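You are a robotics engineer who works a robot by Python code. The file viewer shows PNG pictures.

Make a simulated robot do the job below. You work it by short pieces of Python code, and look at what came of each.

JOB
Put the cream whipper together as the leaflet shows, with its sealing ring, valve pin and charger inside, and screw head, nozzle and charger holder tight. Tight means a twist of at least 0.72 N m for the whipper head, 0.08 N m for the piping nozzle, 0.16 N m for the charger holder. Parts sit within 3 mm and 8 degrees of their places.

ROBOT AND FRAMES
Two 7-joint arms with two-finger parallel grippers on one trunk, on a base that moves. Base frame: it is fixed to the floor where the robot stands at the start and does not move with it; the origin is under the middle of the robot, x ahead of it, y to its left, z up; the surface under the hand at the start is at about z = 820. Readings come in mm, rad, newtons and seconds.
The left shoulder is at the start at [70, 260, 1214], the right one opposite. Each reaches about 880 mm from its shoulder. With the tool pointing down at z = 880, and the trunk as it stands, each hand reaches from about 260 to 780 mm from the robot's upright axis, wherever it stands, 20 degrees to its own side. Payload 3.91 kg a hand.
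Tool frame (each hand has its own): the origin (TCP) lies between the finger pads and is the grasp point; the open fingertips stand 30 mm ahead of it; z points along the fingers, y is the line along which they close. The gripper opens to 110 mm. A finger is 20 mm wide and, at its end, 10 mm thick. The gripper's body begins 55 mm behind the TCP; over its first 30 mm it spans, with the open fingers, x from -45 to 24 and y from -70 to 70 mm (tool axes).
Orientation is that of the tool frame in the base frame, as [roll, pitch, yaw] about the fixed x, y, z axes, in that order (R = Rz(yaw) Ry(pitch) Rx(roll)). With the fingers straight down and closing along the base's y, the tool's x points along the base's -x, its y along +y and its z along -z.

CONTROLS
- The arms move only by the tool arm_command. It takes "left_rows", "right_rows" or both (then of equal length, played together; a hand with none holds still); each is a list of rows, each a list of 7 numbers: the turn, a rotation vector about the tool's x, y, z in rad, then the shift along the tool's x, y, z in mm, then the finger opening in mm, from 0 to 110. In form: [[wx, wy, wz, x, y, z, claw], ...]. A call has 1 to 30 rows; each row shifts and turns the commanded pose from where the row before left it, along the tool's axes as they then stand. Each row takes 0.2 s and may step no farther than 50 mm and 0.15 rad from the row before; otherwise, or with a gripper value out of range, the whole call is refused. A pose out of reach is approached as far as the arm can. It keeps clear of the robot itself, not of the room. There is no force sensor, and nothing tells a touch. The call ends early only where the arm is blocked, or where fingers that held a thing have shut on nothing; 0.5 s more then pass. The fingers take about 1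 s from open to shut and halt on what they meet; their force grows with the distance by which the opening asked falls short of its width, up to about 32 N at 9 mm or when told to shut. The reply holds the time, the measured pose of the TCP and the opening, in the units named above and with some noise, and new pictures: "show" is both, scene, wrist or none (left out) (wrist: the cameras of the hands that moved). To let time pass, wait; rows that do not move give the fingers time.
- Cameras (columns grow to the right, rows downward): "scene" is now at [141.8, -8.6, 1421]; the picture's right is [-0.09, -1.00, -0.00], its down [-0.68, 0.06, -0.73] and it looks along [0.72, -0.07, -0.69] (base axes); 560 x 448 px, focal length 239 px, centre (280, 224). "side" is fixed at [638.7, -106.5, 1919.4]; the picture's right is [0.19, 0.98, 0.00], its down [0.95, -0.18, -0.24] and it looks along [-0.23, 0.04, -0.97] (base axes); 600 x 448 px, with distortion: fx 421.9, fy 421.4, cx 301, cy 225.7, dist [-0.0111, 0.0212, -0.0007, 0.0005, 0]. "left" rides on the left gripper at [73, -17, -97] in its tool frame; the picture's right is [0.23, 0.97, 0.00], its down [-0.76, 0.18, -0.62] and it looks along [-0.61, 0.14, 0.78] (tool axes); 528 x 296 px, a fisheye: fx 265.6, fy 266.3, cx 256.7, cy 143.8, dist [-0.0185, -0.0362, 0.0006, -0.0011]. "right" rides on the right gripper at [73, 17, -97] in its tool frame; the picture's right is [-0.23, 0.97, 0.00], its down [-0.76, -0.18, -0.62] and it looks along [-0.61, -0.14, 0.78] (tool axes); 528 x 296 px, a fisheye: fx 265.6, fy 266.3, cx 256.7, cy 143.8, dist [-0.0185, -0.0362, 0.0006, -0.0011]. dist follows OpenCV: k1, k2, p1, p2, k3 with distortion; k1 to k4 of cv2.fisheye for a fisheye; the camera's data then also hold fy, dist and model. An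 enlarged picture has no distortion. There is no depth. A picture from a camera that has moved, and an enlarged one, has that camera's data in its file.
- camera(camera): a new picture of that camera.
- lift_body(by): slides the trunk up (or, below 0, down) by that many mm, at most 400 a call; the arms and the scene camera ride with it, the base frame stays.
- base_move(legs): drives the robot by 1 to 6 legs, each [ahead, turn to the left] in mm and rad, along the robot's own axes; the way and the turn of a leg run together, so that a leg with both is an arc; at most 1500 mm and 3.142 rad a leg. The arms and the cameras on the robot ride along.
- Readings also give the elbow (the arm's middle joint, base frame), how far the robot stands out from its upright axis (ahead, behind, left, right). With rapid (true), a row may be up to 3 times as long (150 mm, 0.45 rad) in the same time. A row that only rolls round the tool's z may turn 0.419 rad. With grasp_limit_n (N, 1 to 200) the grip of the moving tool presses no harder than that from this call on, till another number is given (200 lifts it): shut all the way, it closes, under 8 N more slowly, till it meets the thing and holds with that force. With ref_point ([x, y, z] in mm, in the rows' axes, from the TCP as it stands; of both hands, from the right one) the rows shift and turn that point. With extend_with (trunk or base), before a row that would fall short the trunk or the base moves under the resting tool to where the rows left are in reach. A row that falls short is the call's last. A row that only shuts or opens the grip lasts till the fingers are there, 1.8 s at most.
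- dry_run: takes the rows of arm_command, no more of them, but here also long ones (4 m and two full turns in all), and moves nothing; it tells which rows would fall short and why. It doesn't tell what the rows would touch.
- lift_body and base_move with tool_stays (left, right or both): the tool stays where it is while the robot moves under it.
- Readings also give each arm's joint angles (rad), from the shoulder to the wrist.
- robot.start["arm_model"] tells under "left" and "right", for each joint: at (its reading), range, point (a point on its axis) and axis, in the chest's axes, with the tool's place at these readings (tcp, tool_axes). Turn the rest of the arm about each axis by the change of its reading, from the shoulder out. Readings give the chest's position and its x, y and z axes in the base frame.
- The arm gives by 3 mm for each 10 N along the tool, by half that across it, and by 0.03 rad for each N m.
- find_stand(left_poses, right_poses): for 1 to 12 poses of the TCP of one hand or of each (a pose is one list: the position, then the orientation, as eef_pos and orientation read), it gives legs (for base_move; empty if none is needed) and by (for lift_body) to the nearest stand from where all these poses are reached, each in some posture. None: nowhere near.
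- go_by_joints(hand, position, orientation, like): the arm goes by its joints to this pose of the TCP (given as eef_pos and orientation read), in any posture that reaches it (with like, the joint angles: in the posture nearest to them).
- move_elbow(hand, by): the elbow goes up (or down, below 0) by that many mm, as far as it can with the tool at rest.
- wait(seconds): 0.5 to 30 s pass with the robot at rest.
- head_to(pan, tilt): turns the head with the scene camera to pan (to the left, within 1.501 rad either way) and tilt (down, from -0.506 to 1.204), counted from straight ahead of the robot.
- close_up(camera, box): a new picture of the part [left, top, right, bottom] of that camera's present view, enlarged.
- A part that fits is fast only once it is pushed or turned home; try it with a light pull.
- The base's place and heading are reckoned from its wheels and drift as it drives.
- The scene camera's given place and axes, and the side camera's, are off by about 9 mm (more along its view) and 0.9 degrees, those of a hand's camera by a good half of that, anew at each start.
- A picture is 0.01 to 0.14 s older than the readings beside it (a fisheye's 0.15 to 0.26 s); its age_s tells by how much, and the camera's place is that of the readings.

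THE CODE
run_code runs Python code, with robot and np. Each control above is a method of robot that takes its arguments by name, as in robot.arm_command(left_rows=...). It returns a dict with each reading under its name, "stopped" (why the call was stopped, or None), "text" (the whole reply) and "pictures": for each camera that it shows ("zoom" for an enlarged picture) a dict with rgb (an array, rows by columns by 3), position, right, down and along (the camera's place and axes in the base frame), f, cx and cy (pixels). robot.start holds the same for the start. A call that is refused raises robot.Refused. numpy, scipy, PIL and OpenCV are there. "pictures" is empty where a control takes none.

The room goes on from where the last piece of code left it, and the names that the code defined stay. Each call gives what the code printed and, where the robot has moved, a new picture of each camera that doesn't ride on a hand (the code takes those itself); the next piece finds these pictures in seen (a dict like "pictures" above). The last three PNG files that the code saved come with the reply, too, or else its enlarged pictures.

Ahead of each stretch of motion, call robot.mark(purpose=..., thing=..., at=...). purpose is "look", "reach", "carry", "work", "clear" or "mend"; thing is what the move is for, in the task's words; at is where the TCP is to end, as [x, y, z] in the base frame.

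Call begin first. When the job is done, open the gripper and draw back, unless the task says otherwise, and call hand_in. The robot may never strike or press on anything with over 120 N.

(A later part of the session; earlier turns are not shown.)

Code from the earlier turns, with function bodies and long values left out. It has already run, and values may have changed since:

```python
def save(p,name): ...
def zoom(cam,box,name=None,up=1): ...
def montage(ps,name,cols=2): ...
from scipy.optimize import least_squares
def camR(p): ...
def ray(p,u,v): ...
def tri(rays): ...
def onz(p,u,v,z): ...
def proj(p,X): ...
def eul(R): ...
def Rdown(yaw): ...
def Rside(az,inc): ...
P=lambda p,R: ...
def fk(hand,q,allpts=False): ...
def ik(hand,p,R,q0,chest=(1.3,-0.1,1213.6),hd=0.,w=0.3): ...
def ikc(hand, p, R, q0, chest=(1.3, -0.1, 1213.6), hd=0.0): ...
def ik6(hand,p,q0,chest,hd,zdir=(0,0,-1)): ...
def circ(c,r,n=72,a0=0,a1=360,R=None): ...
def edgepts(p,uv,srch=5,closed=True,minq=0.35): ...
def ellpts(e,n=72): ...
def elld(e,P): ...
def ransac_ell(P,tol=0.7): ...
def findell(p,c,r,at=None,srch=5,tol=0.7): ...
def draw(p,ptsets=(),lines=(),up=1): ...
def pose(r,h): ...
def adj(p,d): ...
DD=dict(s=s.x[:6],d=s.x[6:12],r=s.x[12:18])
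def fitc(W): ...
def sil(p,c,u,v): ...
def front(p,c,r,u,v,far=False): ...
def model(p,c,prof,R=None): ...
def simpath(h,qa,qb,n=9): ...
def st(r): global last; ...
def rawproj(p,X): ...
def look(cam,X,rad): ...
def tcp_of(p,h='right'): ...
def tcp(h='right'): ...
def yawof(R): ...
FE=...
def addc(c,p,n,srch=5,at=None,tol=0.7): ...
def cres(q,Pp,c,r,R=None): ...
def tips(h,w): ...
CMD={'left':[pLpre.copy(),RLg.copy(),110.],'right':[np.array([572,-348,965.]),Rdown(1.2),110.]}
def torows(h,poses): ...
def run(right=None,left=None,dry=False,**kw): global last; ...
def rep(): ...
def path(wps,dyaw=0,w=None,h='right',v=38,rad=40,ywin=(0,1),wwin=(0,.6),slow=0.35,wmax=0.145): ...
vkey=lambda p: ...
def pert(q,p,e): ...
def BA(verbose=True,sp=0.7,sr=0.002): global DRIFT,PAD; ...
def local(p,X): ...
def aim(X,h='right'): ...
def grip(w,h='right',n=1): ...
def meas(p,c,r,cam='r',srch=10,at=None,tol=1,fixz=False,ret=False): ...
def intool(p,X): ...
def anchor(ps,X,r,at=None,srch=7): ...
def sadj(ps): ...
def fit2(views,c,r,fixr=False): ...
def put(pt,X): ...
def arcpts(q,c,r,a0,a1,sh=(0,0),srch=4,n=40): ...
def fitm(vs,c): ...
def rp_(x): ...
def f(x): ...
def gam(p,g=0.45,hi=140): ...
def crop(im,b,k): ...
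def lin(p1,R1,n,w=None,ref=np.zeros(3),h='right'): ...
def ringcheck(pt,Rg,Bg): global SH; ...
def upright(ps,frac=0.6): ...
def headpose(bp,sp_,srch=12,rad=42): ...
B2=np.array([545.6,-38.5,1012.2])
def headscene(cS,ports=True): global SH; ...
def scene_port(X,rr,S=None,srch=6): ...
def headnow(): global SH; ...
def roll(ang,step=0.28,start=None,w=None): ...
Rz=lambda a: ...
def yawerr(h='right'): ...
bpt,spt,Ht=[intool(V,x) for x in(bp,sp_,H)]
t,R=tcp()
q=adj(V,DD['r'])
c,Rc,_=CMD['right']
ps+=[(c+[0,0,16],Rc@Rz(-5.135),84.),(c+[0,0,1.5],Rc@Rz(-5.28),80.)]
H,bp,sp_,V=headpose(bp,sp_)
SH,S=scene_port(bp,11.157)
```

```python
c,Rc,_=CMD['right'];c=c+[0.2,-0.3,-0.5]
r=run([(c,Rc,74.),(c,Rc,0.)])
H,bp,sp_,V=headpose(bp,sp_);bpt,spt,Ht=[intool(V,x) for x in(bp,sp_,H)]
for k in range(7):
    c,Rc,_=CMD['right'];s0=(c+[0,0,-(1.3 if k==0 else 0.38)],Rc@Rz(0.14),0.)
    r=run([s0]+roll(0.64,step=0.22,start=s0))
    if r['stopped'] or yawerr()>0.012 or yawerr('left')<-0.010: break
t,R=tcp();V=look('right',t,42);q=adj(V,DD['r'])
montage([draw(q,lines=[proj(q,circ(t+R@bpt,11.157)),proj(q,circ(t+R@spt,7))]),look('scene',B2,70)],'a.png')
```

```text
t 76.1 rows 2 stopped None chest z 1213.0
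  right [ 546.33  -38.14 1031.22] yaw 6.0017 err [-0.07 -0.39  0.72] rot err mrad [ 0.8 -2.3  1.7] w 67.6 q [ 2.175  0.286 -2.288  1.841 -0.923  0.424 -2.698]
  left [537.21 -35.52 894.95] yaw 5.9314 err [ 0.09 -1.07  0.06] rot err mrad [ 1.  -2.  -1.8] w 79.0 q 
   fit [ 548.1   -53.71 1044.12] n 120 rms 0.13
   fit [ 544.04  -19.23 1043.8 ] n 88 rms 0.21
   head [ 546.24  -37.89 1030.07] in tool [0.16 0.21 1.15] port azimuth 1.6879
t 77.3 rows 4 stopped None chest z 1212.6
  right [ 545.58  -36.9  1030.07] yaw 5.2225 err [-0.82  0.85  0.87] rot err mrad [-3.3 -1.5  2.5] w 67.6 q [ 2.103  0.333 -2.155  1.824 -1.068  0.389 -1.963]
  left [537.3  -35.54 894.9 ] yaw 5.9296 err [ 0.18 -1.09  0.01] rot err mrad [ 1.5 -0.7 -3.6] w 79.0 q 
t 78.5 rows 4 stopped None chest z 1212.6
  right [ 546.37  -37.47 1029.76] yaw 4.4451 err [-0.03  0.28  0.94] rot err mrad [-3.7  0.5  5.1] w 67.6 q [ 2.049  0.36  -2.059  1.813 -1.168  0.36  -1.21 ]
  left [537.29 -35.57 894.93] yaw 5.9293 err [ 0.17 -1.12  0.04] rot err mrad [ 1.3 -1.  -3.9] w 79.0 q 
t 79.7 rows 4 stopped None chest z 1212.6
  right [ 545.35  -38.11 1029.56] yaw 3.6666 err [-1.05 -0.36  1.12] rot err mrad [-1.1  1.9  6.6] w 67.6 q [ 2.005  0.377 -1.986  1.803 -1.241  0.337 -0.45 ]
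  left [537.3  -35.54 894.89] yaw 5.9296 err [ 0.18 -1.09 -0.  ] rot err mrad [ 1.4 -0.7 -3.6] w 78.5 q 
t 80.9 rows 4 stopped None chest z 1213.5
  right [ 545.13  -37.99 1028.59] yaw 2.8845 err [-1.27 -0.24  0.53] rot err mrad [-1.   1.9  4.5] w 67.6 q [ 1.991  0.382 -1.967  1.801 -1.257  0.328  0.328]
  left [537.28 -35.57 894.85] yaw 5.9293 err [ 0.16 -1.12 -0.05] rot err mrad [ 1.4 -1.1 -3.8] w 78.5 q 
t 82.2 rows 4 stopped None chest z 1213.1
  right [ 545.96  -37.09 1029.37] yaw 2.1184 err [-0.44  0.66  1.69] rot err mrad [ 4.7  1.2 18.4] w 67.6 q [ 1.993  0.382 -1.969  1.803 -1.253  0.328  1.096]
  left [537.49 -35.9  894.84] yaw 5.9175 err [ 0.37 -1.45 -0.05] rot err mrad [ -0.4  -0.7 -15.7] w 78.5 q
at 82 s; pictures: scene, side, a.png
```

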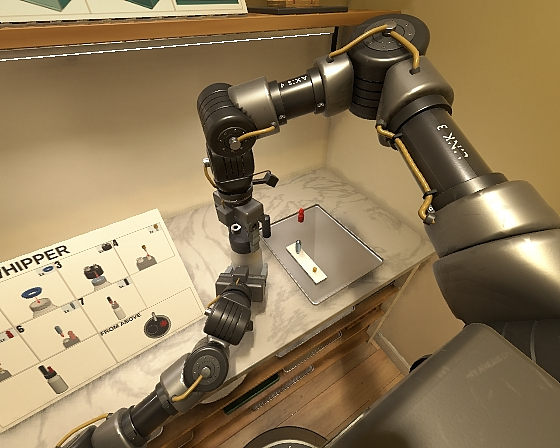

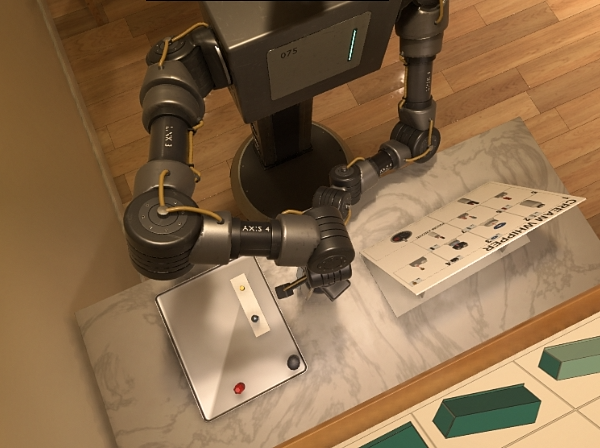

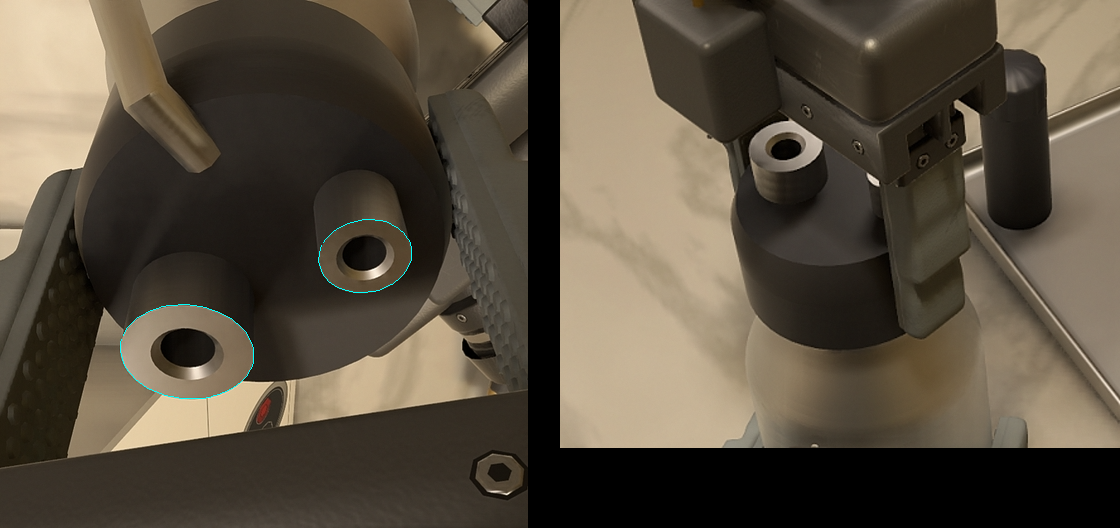

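```python
for k in range(6):
    r=run(roll(0.1,step=0.05),grasp_limit_n=200)
    tq=(-yawerr('left')-0.0017)/0.03;print('   torque left',round(tq,2),'right',round((yawerr()-0.002)/0.03,2))
    if r['stopped'] or tq>0.95: break
t,R=tcp();V=look('right',t,42);q=adj(V,DD['r'])
montage([draw(q,lines=[proj(q,circ(t+R@bpt,11.157)),proj(q,circ(t+R@spt,7))]),look('scene',B2,70)],'a.png')
```

```text
t 83.0 rows 2 stopped None chest z 1214.4
  right [ 544.89  -38.22 1029.06] yaw 2.0347 err [-1.51 -0.47  1.38] rot err mrad [ 3.3  1.2 34.7] w 67.9 q [ 2.025  0.372 -2.026  1.813 -1.196  0.342  1.196]
  left [537.88 -35.03 894.49] yaw 5.8968 err [ 0.76 -0.58 -0.4 ] rot err mrad [ -0.1  -2.1 -36.4] w 78.5 q 
   torque left 1.16 right 1.09
at 83 s; pictures: scene, side, a.png
```

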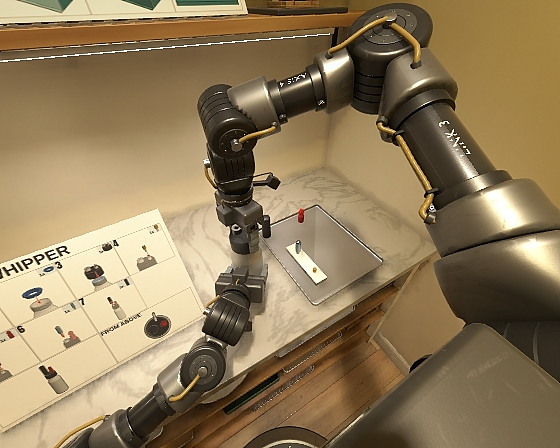

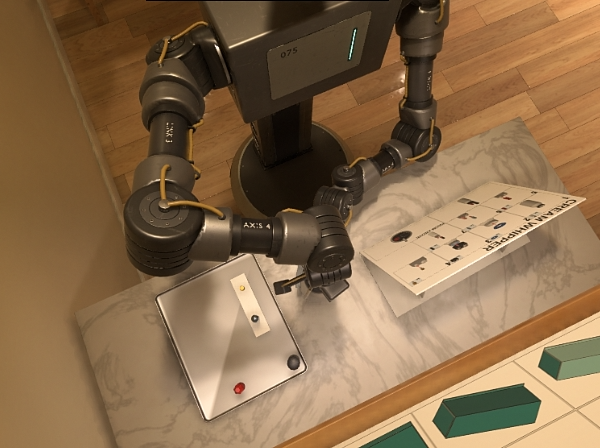

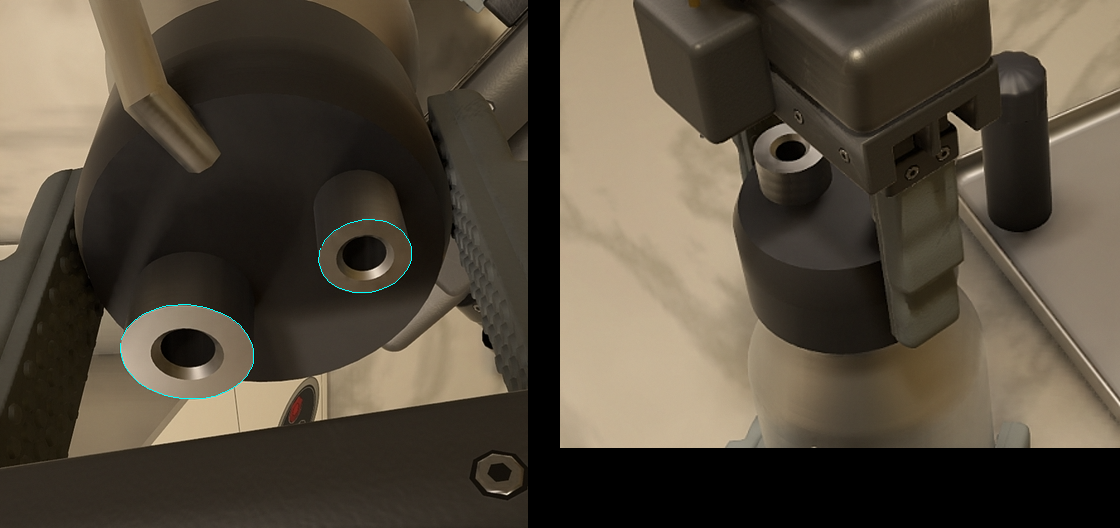

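```python
robot.mark(purpose='clear',thing='whipper head',at=[546,-38,1085])
r=run(grip(84))
t,R=tcp();H,bp,sp_,V=headpose(t+R@bpt,t+R@spt,srch=16);PORTS=dict(H=H,big=bp,small=sp_)
P0=FE['pin'].copy()
robot.mark(purpose='reach',thing='valve pin',at=[float(P0[0]),float(P0[1]),872])
c=CMD['right'][0]
ps=path([c+[0,0,75],[521,-205,1075],[P0[0],P0[1],970],[P0[0],P0[1],895]],dyaw=0.75,v=45,rad=35,ywin=(0.12,0.9),w=30,wwin=(0.2,1))
print([(p.round(),w) for p,_,w in ps])
r=run(ps)
V=look('right',P0-[0,0,5],20);pin=meas(V,P0,4.97,srch=14);print(intool(V,pin))
q=adj(V,DD['r']);montage([draw(q,lines=model(q,pin,[(4.97,pin[2]),(6,pin[2]-1),(6,pin[2]-13)])),look('scene',P0,55)],'a.png')
```

```text
t 83.8 rows 1 stopped None chest z 1214.3
  right [ 546.7   -37.67 1027.56] yaw 2.003 err [ 0.3   0.08 -0.12] rot err mrad [0.6 1.3 3. ] w 84.3 q [ 2.019  0.37  -2.025  1.81  -1.197  0.34   1.223]
  left [537.2  -34.03 894.93] yaw 5.9346 err [0.08 0.42 0.04] rot err mrad [ 0.5 -1.6  1.4] w 78.5 q 
   fit [ 556.41  -24.68 1041.79] n 116 rms 0.14
   fit [ 534.64  -51.82 1041.58] n 102 rms 0.12
   head [ 546.42  -37.13 1027.79] in tool [-0.61  0.03 -0.23] port azimuth -2.2469
[(array([ 546.,  -38., 1048.]), 84.0), (array([ 546.,  -41., 1085.]), 84.0), (array([ 541.,  -76., 1096.]), 30.0), (array([ 534., -117., 1090.]), 30.0), (array([ 528., -158., 1083.]), 30.0), (array([ 522., -196., 1070.]), 30.0), (array([ 520., -213., 1033.]), 30.0), (array([ 518., -221.,  992.]), 30.0), (array([ 518., -225.,  950.]), 30.0), (array([ 518., -225.,  915.]), 30.0), (array([ 518., -225.,  895.]), 30.0)]
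t 86.5 rows 11 stopped None chest z 1215.4
  right [ 516.46 -225.87  894.96] yaw 2.7513 err [-1.19 -0.97 -0.04] rot err mrad [ 0.3 -0.9  1.3] w 30.4 q [ 1.796  0.852 -2.142  2.042 -1.15  -0.045  0.206]
  left [537.46 -34.39 894.93] yaw 5.9332 err [0.34 0.06 0.04] rot err mrad [ 0.5 -1.7  0. ] w 78.5 q 
   fit [ 522.13 -228.65  863.74] n 64 rms 1.84
[ 6.279  0.429 31.223]
at 87 s; pictures: scene, side, a.png
```

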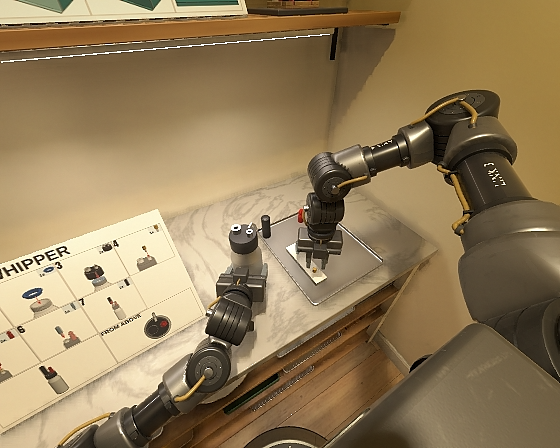

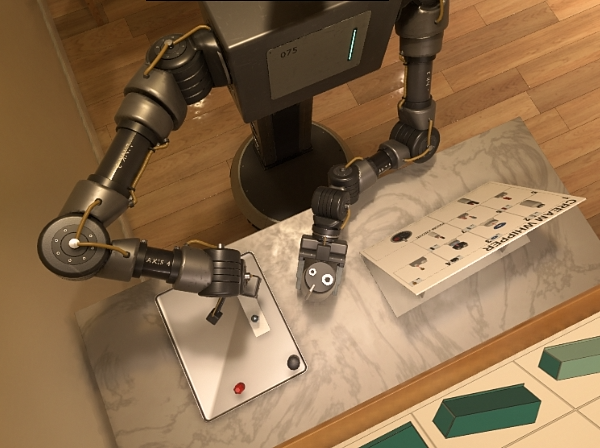

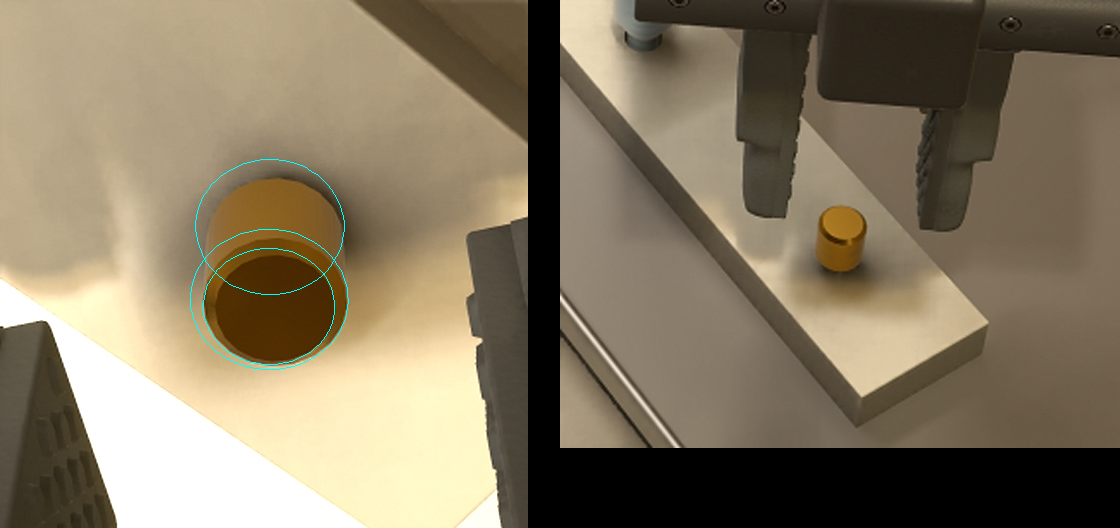

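```python
pin=meas(V,P0,4.97,at=np.array([275,308]),srch=3);print(intool(V,pin),intool(V,onz(q,275,308,852.2)),onz(q,275,308,852.2))
print(sil(q,pin,203.5,300),sil(q,pin,347,300),front(q,pin,5.9,275,177))
montage([crop(draw(q,lines=model(q,pin,[(4.97,pin[2]),(5.95,pin[2]-1),(5.95,pin[2]-12)]),up=2),(150,140,400,390),2)],'a.png',1)
Sp=look('scene',PORTS['small'],50);Dp=look('side',PORTS['small'],50)
for n,rr in(('small',7.005),('big',11.157)):
    qs=adj(Sp,DD['s']);qd=adj(Dp,DD['d']);print(n);PORTS[n+'_fixed']=fit2([(qs,findell(qs,PORTS[n]-[1,1.3,1],rr,srch=4)),(qd,findell(qd,PORTS[n]-[1,1.3,1],rr,srch=4))],PORTS[n],rr)
```

```text
fit [ 515.88 -224.71  850.72] n 118 rms 0.21
[-1.013 -0.824 44.236] [-0.087 -0.628 42.756] [ 516.659 -225.243  852.2  ]
(-6.0, 850.0) (6.0, 849.8) 838.1
small
   fit2 [ 532.51  -53.63 1041.72    7.01] [120, 120] 0.14
big
   fit2 [ 554.02  -26.36 1041.81   11.15] [120, 120] 0.21
at 87 s; pictures: a.png
```

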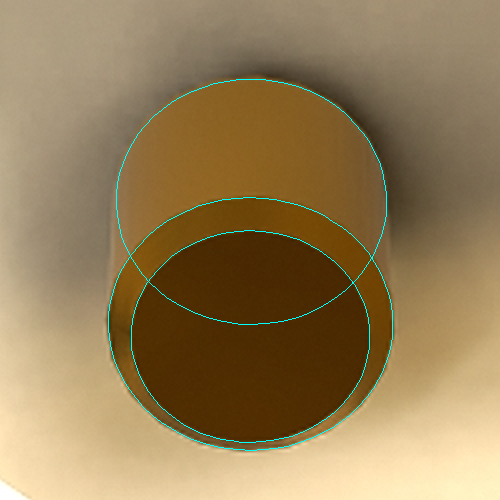

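```python
c,Rc,_=CMD['right']
ps=path([c+Rc@[-0.6,-0.75,23.3]],v=12,w=22);ps+=[(ps[-1][0],Rc,22.),(ps[-1][0],Rc,0.)]
r=run(ps,grasp_limit_n=15)
t,R=tcp();V=look('right',t+R@[0,0,26],20);q=adj(V,DD['r']);pin=t+R@[0,0,20.3]
montage([draw(q,lines=model(q,pin,[(5,pin[2])])),look('scene',P0,55)],'a.png')
```

```text
t 88.8 rows 6 stopped None chest z 1215.3
  right [ 517.15 -224.57  872.14] yaw 2.7535 err [-0.23 -0.6   0.44] rot err mrad [0.6 0.2 3.5] w 10.7 q [ 1.737  0.841 -2.147  2.009 -1.114 -0.086  0.183]
  left [537.46 -34.39 895.03] yaw 5.9332 err [0.34 0.06 0.14] rot err mrad [ 0.5 -1.7  0. ] w 78.5 q
at 89 s; pictures: scene, side, a.png
```

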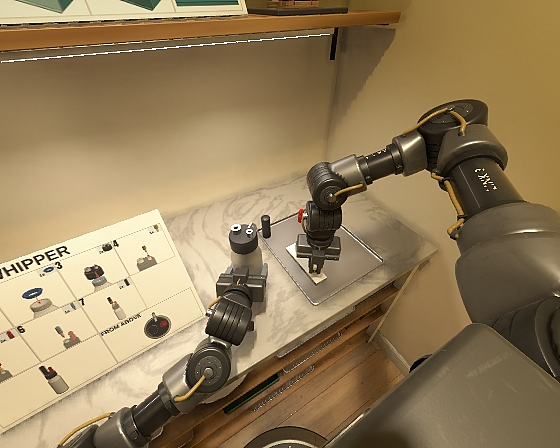

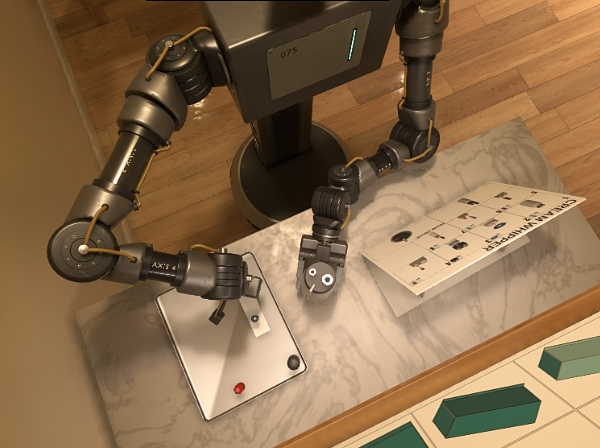

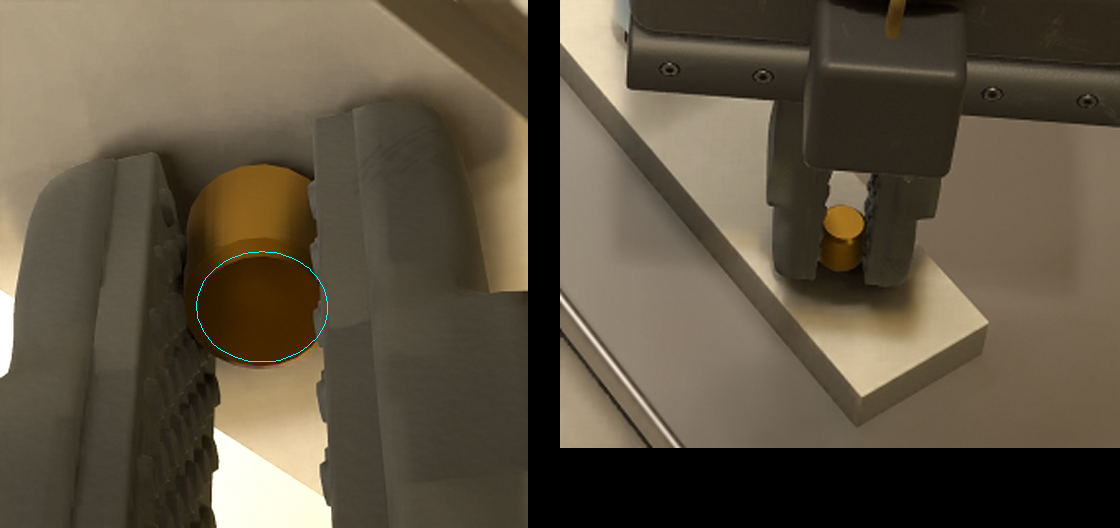

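```python
SP=np.array([533.8,-52.6,1041.7])
robot.mark(purpose='carry',thing='valve pin',at=[533.8,-52.6,1076])
c,Rc,_=CMD['right']
ps=[(c+[0,0,8],Rc,0.)];sv=CMD['right'];CMD['right']=list(ps[0])
ps+=path([c+[0,0,110],[521,-185,1112],[SP[0]+0.5,SP[1],1106]],dyaw=0.3,v=45,rad=55);CMD['right']=sv
r=run(ps)
t,R=tcp();V=look('right',t+R@[0,0,42],24);S=look('scene',SP+[0,0,20],40)
sp_=meas(V,SP,7.005,srch=14);print(intool(V,sp_))
q=adj(V,DD['r']);montage([draw(q,lines=model(q,sp_,[(7,sp_[2])])),S],'a.png')
```

```text
t 91.5 rows 11 stopped None chest z 1214.4
  right [ 531.91  -51.7  1107.87] yaw 3.0532 err [-2.39  0.9   1.87] rot err mrad [0.2 3.7 3.2] w 10.7 q [ 2.213  0.393 -2.035  1.848 -1.222  0.513  0.173]
  left [536.3  -35.69 894.33] yaw 5.9323 err [-0.82 -1.24 -0.56] rot err mrad [ 0.2 -3.3 -0.9] w 78.5 q 
   fit [ 532.42  -52.08 1042.8 ] n 77 rms 0.15
[ 0.78   0.328 65.069]
at 92 s; pictures: scene, side, a.png
```

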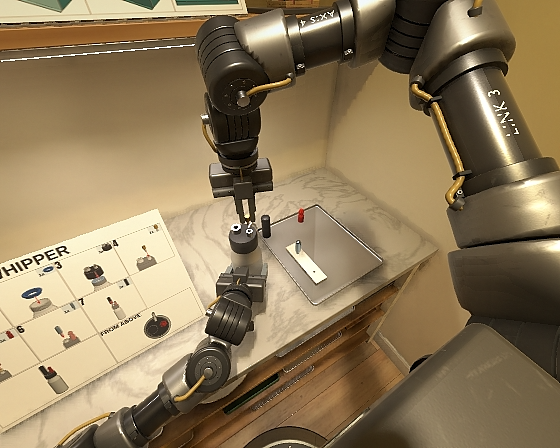

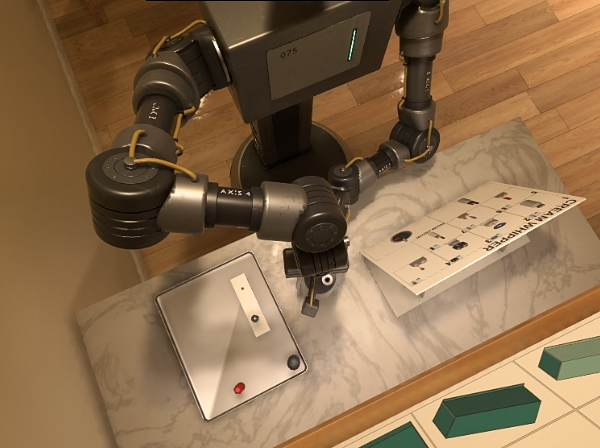

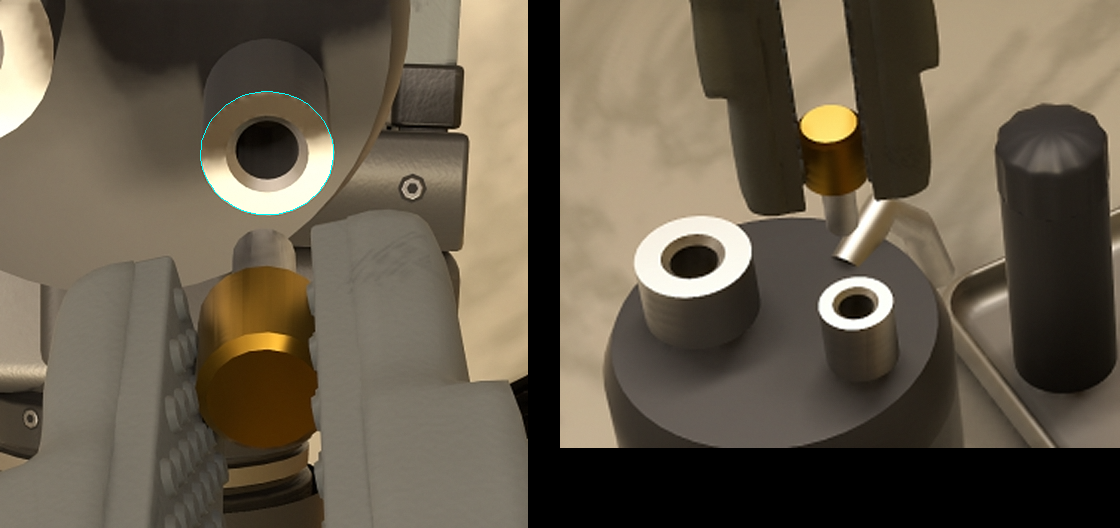

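```python
SH=anchor(S,sp_,7.005,at=np.array([296,304]),srch=4);q2=sadj(S)
ptop=tri([ray(q,260,399),ray(q2,269.5,123.5)]);print(ptop);ptop=ptop[0]
a=findell(q,ptop,5,srch=3,tol=.8);b=findell(q2,ptop,5,srch=2.5)
x=fit2([(q,a),(q2,b)],ptop,5);ptop=x[:3];print('top in tool',intool(V,ptop))
for z in(45,46,47,48):
    zz=t[2]-z;A=onz(q,263,229.5,zz);Bq=onz(q2,281,237.5,zz);print(z,A,Bq,(A+Bq)/2)
print('stem',sil(q,ptop,233,262),sil(q,ptop,295,262),sil(q2,ptop,264,215),sil(q2,ptop,296,215))
prof=[(5,ptop[2]),(6,ptop[2]-12),(2.8,ptop[2]-25)]
montage([crop(draw(q,lines=model(q,ptop,prof),up=2),(130,70,400,470),2),crop(draw(q2,lines=model(q2,ptop,prof),up=3),(190,85,370,350),3)],'a.png')
```

```text
anchor [0.469 1.62  0.334] 120 0.24
(array([ 531.897,  -51.471, 1087.99 ]), [np.float64(0.27325607341220237), np.float64(0.27325607341220626)])
   fit2 [ 531.74  -51.62 1088.03    4.96] [85, 112] 0.31
top in tool [-0.102 -0.069 19.834]
45 [ 534.368  -52.257 1062.867] [ 529.351  -50.746 1062.867] [ 531.859  -51.501 1062.867]
46 [ 533.863  -52.091 1061.867] [ 530.419  -50.851 1061.867] [ 532.141  -51.471 1061.867]
47 [ 533.357  -51.926 1060.867] [ 531.488  -50.956 1060.867] [ 532.423  -51.441 1060.867]
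48 [ 532.852  -51.76  1059.867] [ 532.557  -51.061 1059.867] [ 532.704  -51.411 1059.867]
stem (-3.1, 1064.5) (2.9, 1064.5) (3.1, 1066.7) (-2.6, 1065.6)
at 92 s; pictures: a.png
```

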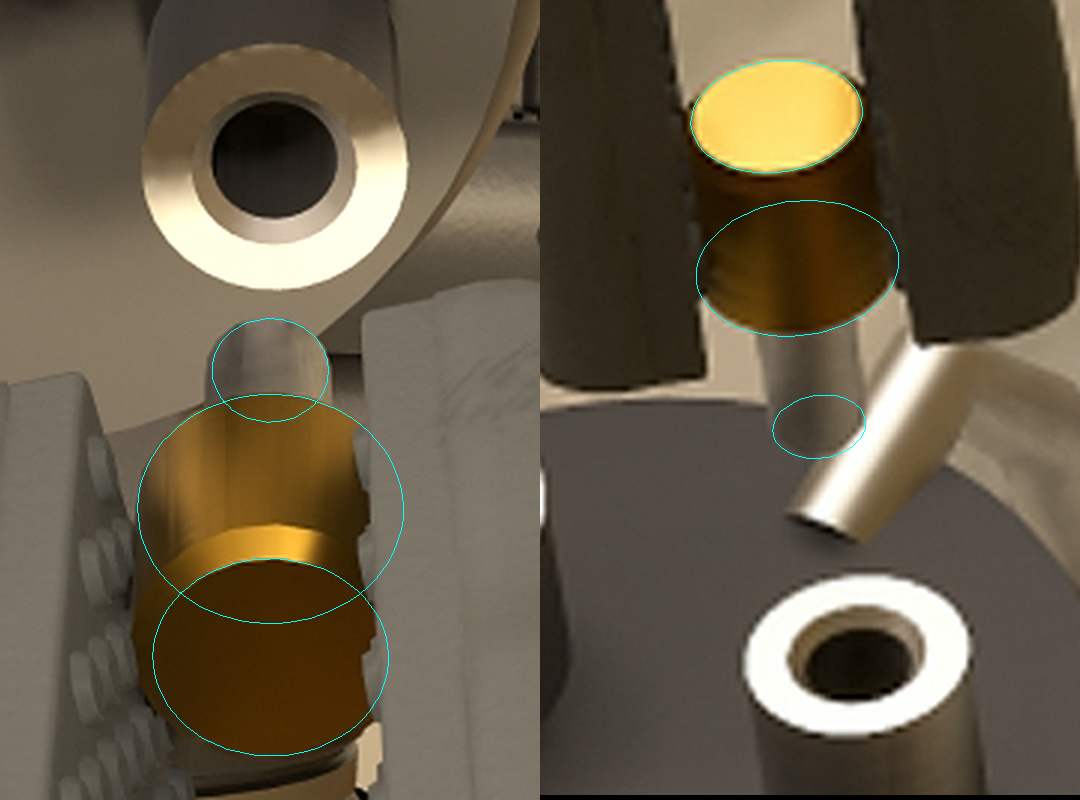

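```python
ptop_t=intool(V,ptop);ptip_t=intool(V,np.array([531.85,-51.5,1062.5]))
r=run(path([CMD['right'][0]+[0.4,-0.5,-15.5]],v=10))
def portcheck(X,rr,tip,rad=24):
    t,R=tcp();V=look('right',t+R@tip,rad);X=meas(V,X,rr,srch=12);d=X-(t+R@tip);print('port - tip',d.round(2));return X,d,V
sp_,d,V=portcheck(sp_,7.005,ptip_t)
S=look('scene',SP+[0,0,10],40);SH=anchor(S,sp_,7.005,srch=5,at=(lambda uv:(uv.max(0)+uv.min(0))/2)(proj(adj(S,DD['s']),circ(np.array([532.42,-52.08,1042.8])-SH,7))))
t,R=tcp();q2=sadj(S);q=adj(V,DD['r']);pt_=t+R@ptop_t;b=findell(q2,pt_,5,srch=3);print('scene: pin top',fitc(np.array([onz(q2,u,v,pt_[2]) for u,v in b])),pt_)
montage([draw(q,lines=model(q,sp_,[(7,sp_[2])])),S],'a.png')
```

```text
t 92.5 rows 3 stopped None chest z 1214.4
  right [ 534.    -51.74 1091.34] yaw 3.0539 err [-0.7   1.36  0.84] rot err mrad [1.4 1.6 3.9] w 10.7 q [ 2.182  0.398 -2.039  1.864 -1.208  0.475  0.187]
  left [536.3  -35.68 894.33] yaw 5.9324 err [-0.82 -1.23 -0.56] rot err mrad [ 0.1 -3.3 -0.8] w 78.5 q 
   fit [ 534.15  -53.17 1045.54] n 46 rms 7.32
port - tip [ 0.12 -1.69 -0.44]
   anchor [2.593 0.337 2.669] 98 0.3
scene: pin top (array([533.814, -51.25 ]), np.float64(4.996224931379216)) [ 533.869  -51.631 1071.51 ]
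at 92 s; pictures: scene, side, a.png
```

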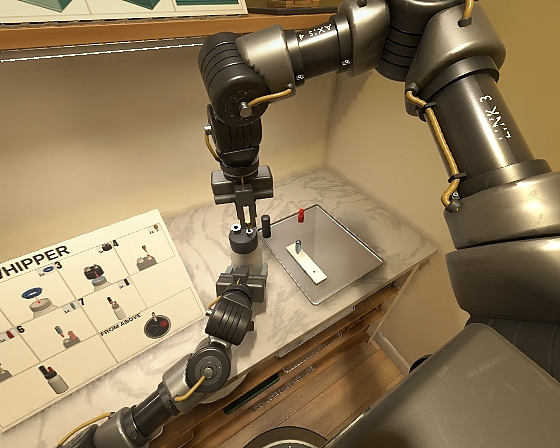

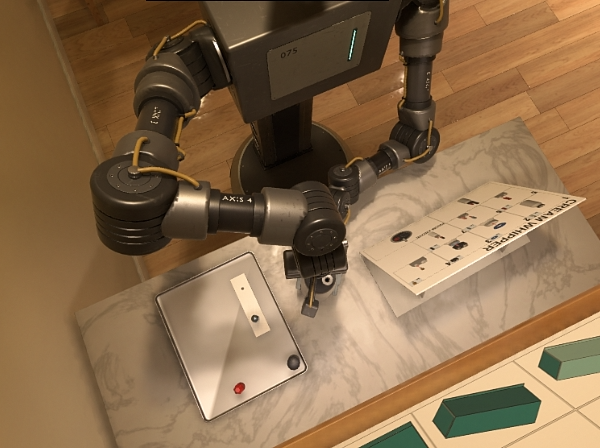

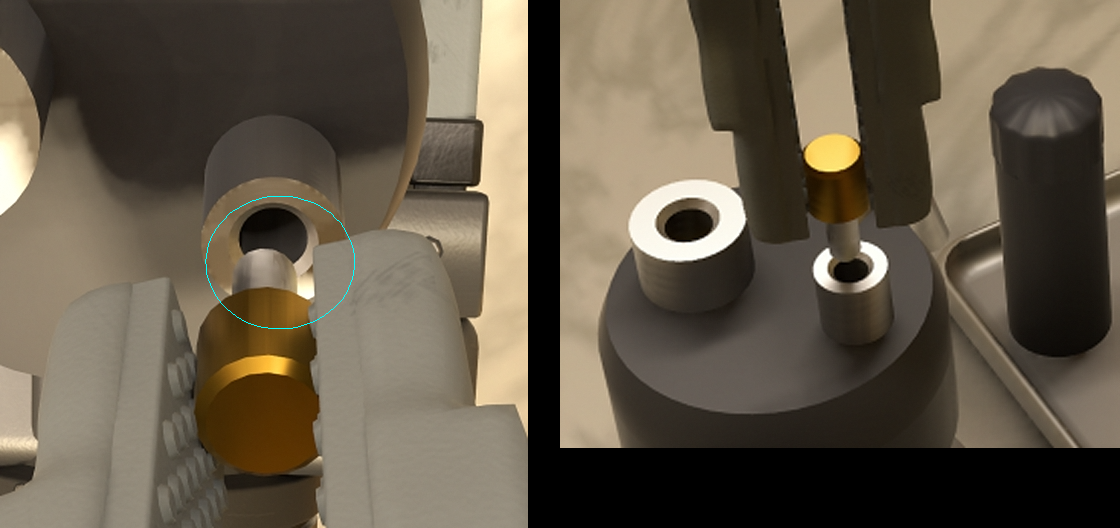

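```python
SH=anchor(S,pt_,4.97,at=np.array([272.5,154]),srch=3);q2=sadj(S)
g=tri([ray(q,273,239),ray(q2,291,266)]);print(g);g=g[0]
b=findell(q2,g,7.005,srch=3)
for sr in(4,2):
    a=arcpts(q,g,7.005,-80,70,srch=sr);a2=arcpts(q,g,4.35,-80,70,srch=sr)
    g=fitm([(q,a,7.005,0),(q,a2,4.35,0),(q2,b,7.005,0)],g)
print('port - tip',g-(t+R@ptip_t))
montage([draw(q,[a,a2]),draw(q2,[b])],'a.png')
```

```text
anchor [0.975 1.527 0.928] 92 0.23
(array([ 534.936,  -52.525, 1041.597]), [np.float64(0.18279094364633636), np.float64(0.18279094364630652)])
   fitm [ 534.84  -52.25 1041.52] 1.29
   fitm [ 534.79  -52.23 1041.57] 0.4
port - tip [ 0.756 -0.744 -4.407]
at 92 s; pictures: a.png
```

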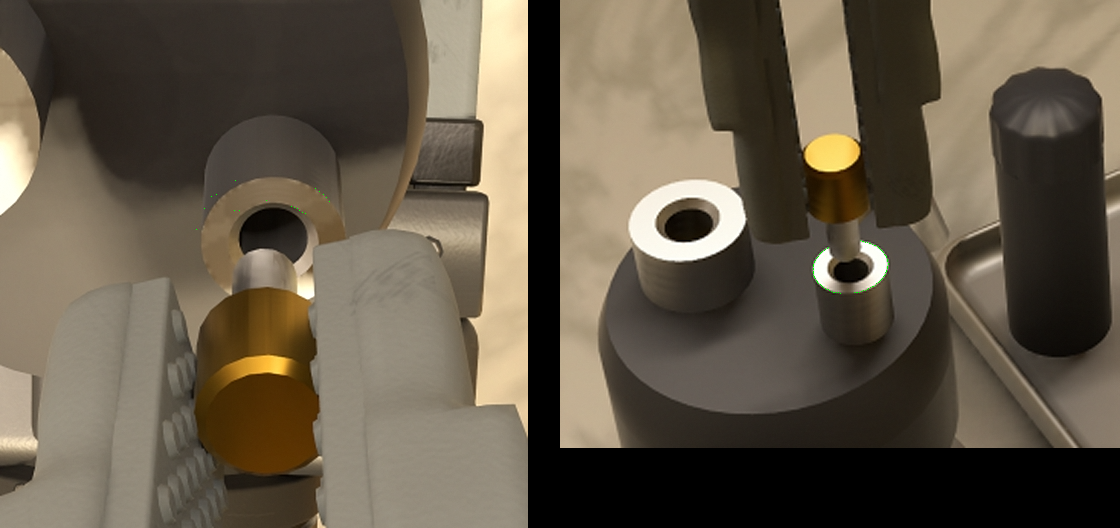

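```python
def ctr(q,X,r): uv=proj(q,circ(X,r));return (uv.max(0)+uv.min(0))/2
def autoanchor(S,X,rr):
    global SH
    best=None;q=adj(S,DD['s']);dd=X-q['position'];dd/=np.linalg.norm(dd)
    for dy in(0,-1,1,-2,2):
      for dz in(0,-1.4,1.4,-2.8,2.8):
        try: Pp=findell(q,X-SH+[0,dy,dz],rr,srch=4)
        except Exception: continue
        s=least_squares(lambda x:np.r_[cres(q,Pp,X-x,rr),10*x@dd],SH);sc=np.sqrt(np.mean(s.fun**2))+(120-len(Pp))/200
        if best is None or sc<best[0]: best=(sc,s.x)
        if best[0]<0.35: break
      if best and best[0]<0.35: break
    SH=best[1];print('   SH',SH.round(2),round(best[0],2));return SH
portRaw=g-SH
def pincheck():
    t,R=tcp();V=look('right',t+R@ptip_t,24);S=look('scene',SP+[0,0,10],40);autoanchor(S,t+R@ptop_t,4.97);q=adj(V,DD['r']);q2=sadj(S);g=portRaw+SH
    print('scene only: port - tip',g-(t+R@ptip_t))
    montage([draw(q,lines=model(q,g,[(7,g[2])])),draw(q2,lines=model(q2,g,[(7,g[2])])),V,S],'a.png');return q,q2,g
c,Rc,_=CMD['right']
r=run([(c+[0.8,-0.8,-1.5],Rc,0.),(c+[0.8,-0.8,-3.5],Rc,0.)])
q,q2,g=pincheck()
```

```text
t 93.1 rows 2 stopped None chest z 1214.4
  right [ 534.69  -54.4  1087.58] yaw 3.0535 err [-0.81 -0.5   0.58] rot err mrad [1.4 0.7 3.5] w 10.7 q [ 2.175  0.401 -2.04   1.866 -1.206  0.466  0.183]
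  left [536.3  -35.68 894.32] yaw 5.9324 err [-0.82 -1.23 -0.58] rot err mrad [ 0.2 -3.2 -0.8] w 78.5 q 
   SH [0.49 0.46 0.49] 0.37
scene only: port - tip [-0.468  0.856 -1.08 ]
at 93 s; pictures: scene, side, a.png
```

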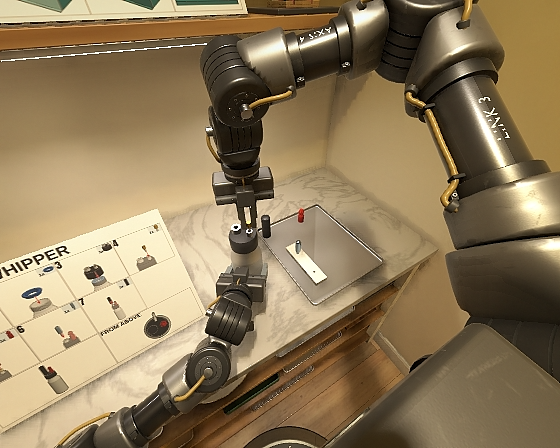

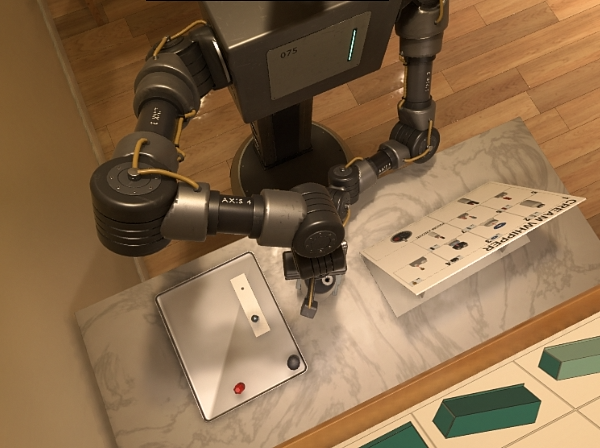

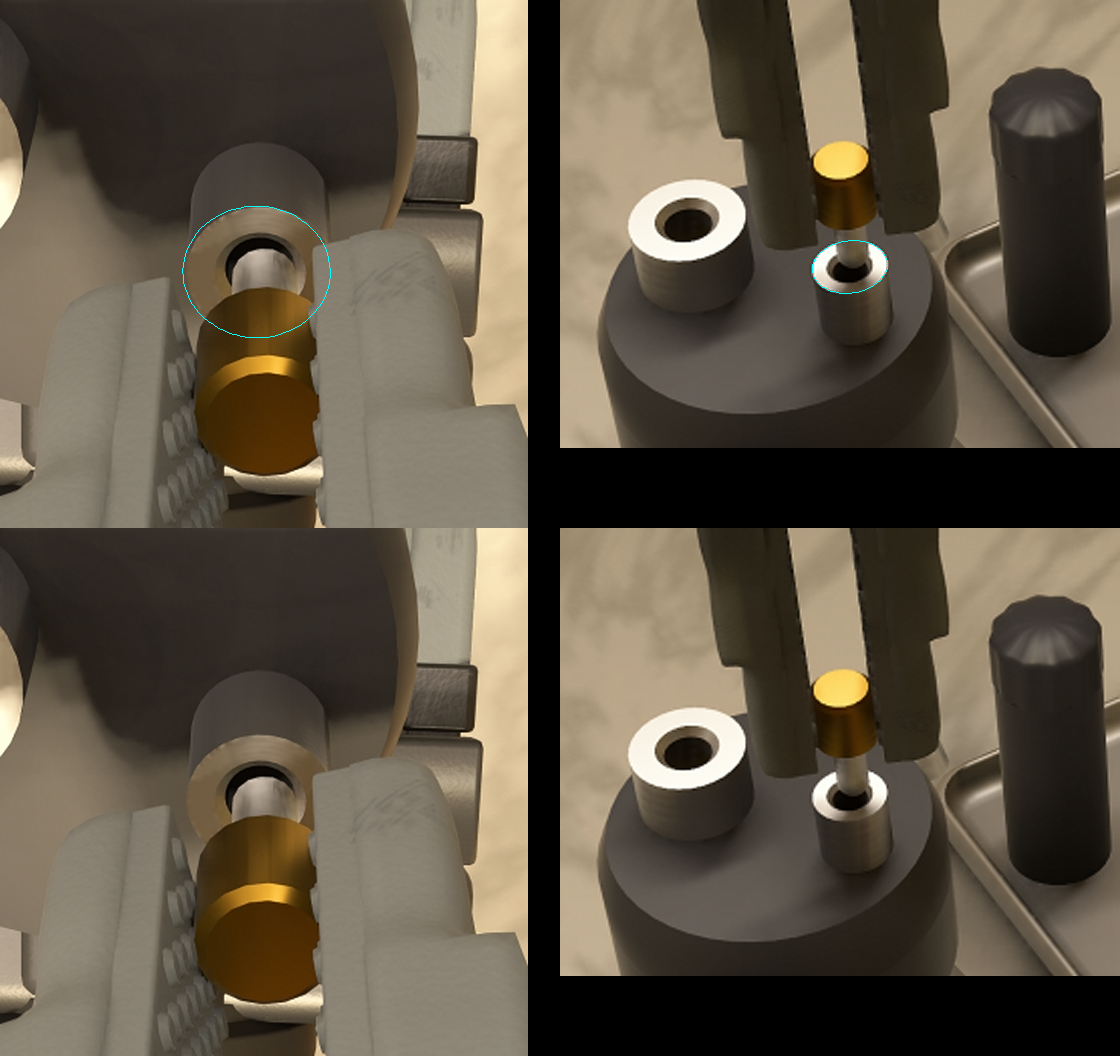

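```python
c,Rc,_=CMD['right']
r=run([(c+[-0.4,0.35,-dz],Rc,0.) for dz in(0.8,2,3.5,5.5)])
q,q2,g=pincheck()
```

```text
t 94.2 rows 4 stopped None chest z 1214.4
  right [ 534.8   -52.41 1082.  ] yaw 3.0526 err [-0.3   1.14  0.5 ] rot err mrad [0.7 3.9 2.6] w 10.7 q [ 2.164  0.4   -2.042  1.868 -1.201  0.456  0.188]
  left [536.3  -35.67 894.33] yaw 5.9325 err [-0.82 -1.21 -0.57] rot err mrad [ 0.1 -3.2 -0.7] w 78.5 q 
   SH [0.56 1.49 0.46] 0.38
scene only: port - tip [-0.352 -0.073  4.472]
at 94 s; pictures: scene, side, a.png
```

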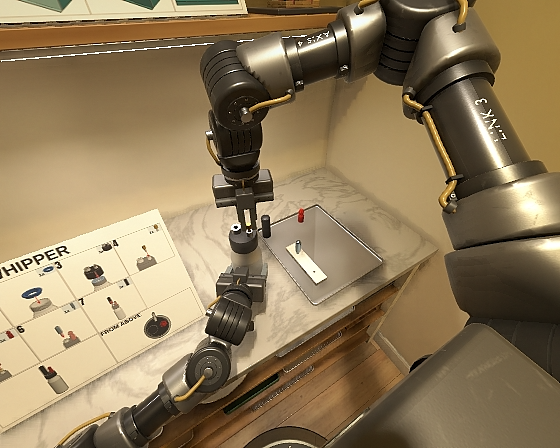

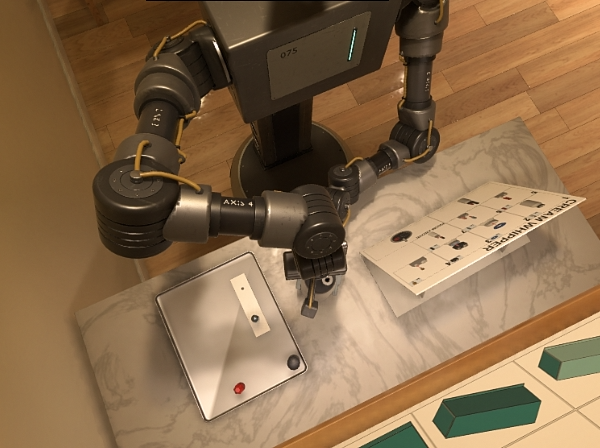

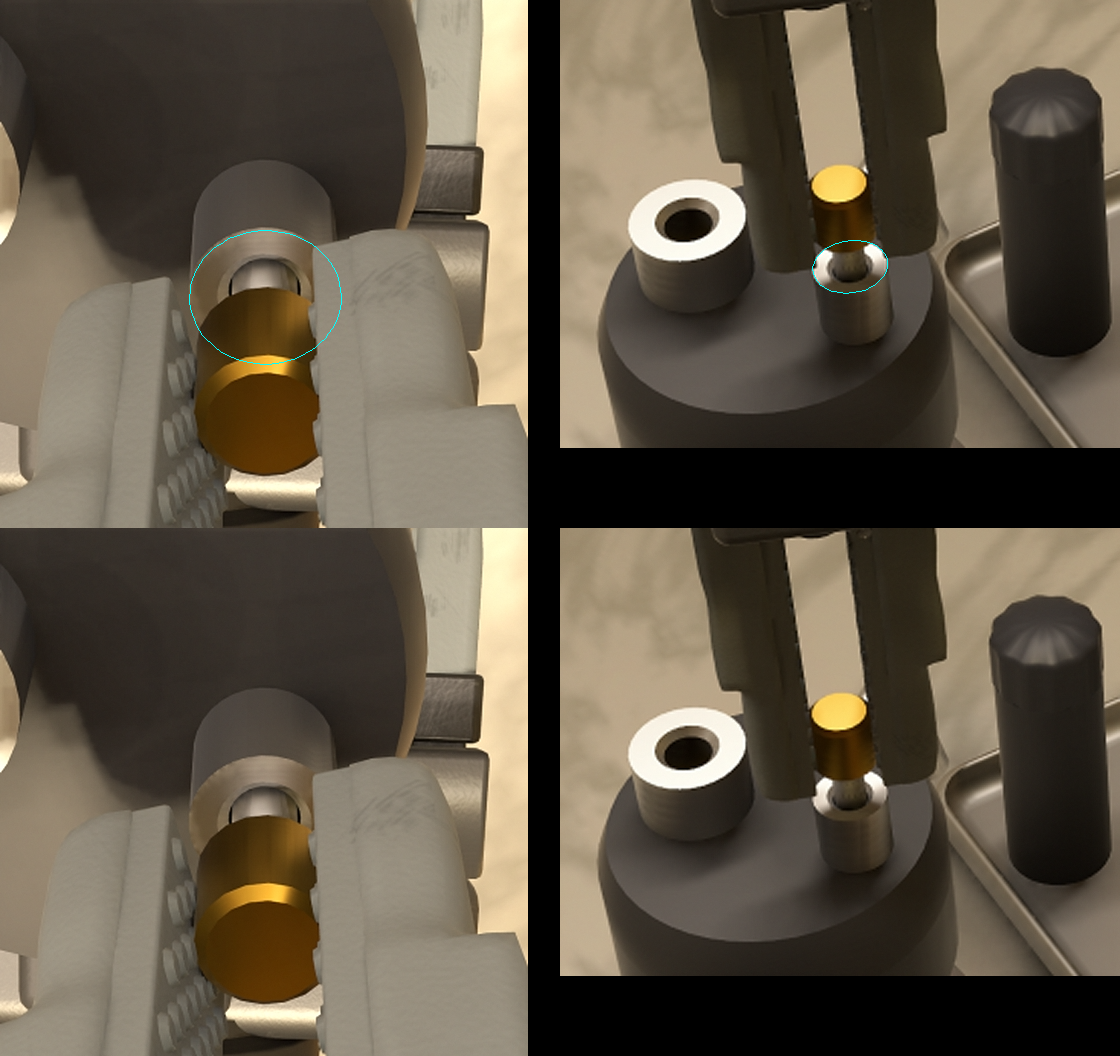

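```python
c,Rc,_=CMD['right']
r=run([(c+[-0.15,0,-dz],Rc,0.) for dz in(3,6,8.5,10.3)])
q,q2,g=pincheck()
```

```text
t 95.2 rows 4 stopped None chest z 1214.5
  right [ 535.01  -53.37 1073.32] yaw 3.0538 err [0.06 0.18 2.12] rot err mrad [1.9 2.5 3.8] w 10.7 q [ 2.147  0.403 -2.044  1.874 -1.194  0.433  0.194]
  left [536.3  -35.63 894.35] yaw 5.9328 err [-0.82 -1.18 -0.54] rot err mrad [ 0.1 -3.5 -0.4] w 78.5 q 
   SH [0.83 0.72 0.8 ] 0.25
scene only: port - tip [-0.363  0.063 13.487]
at 95 s; pictures: scene, side, a.png
```

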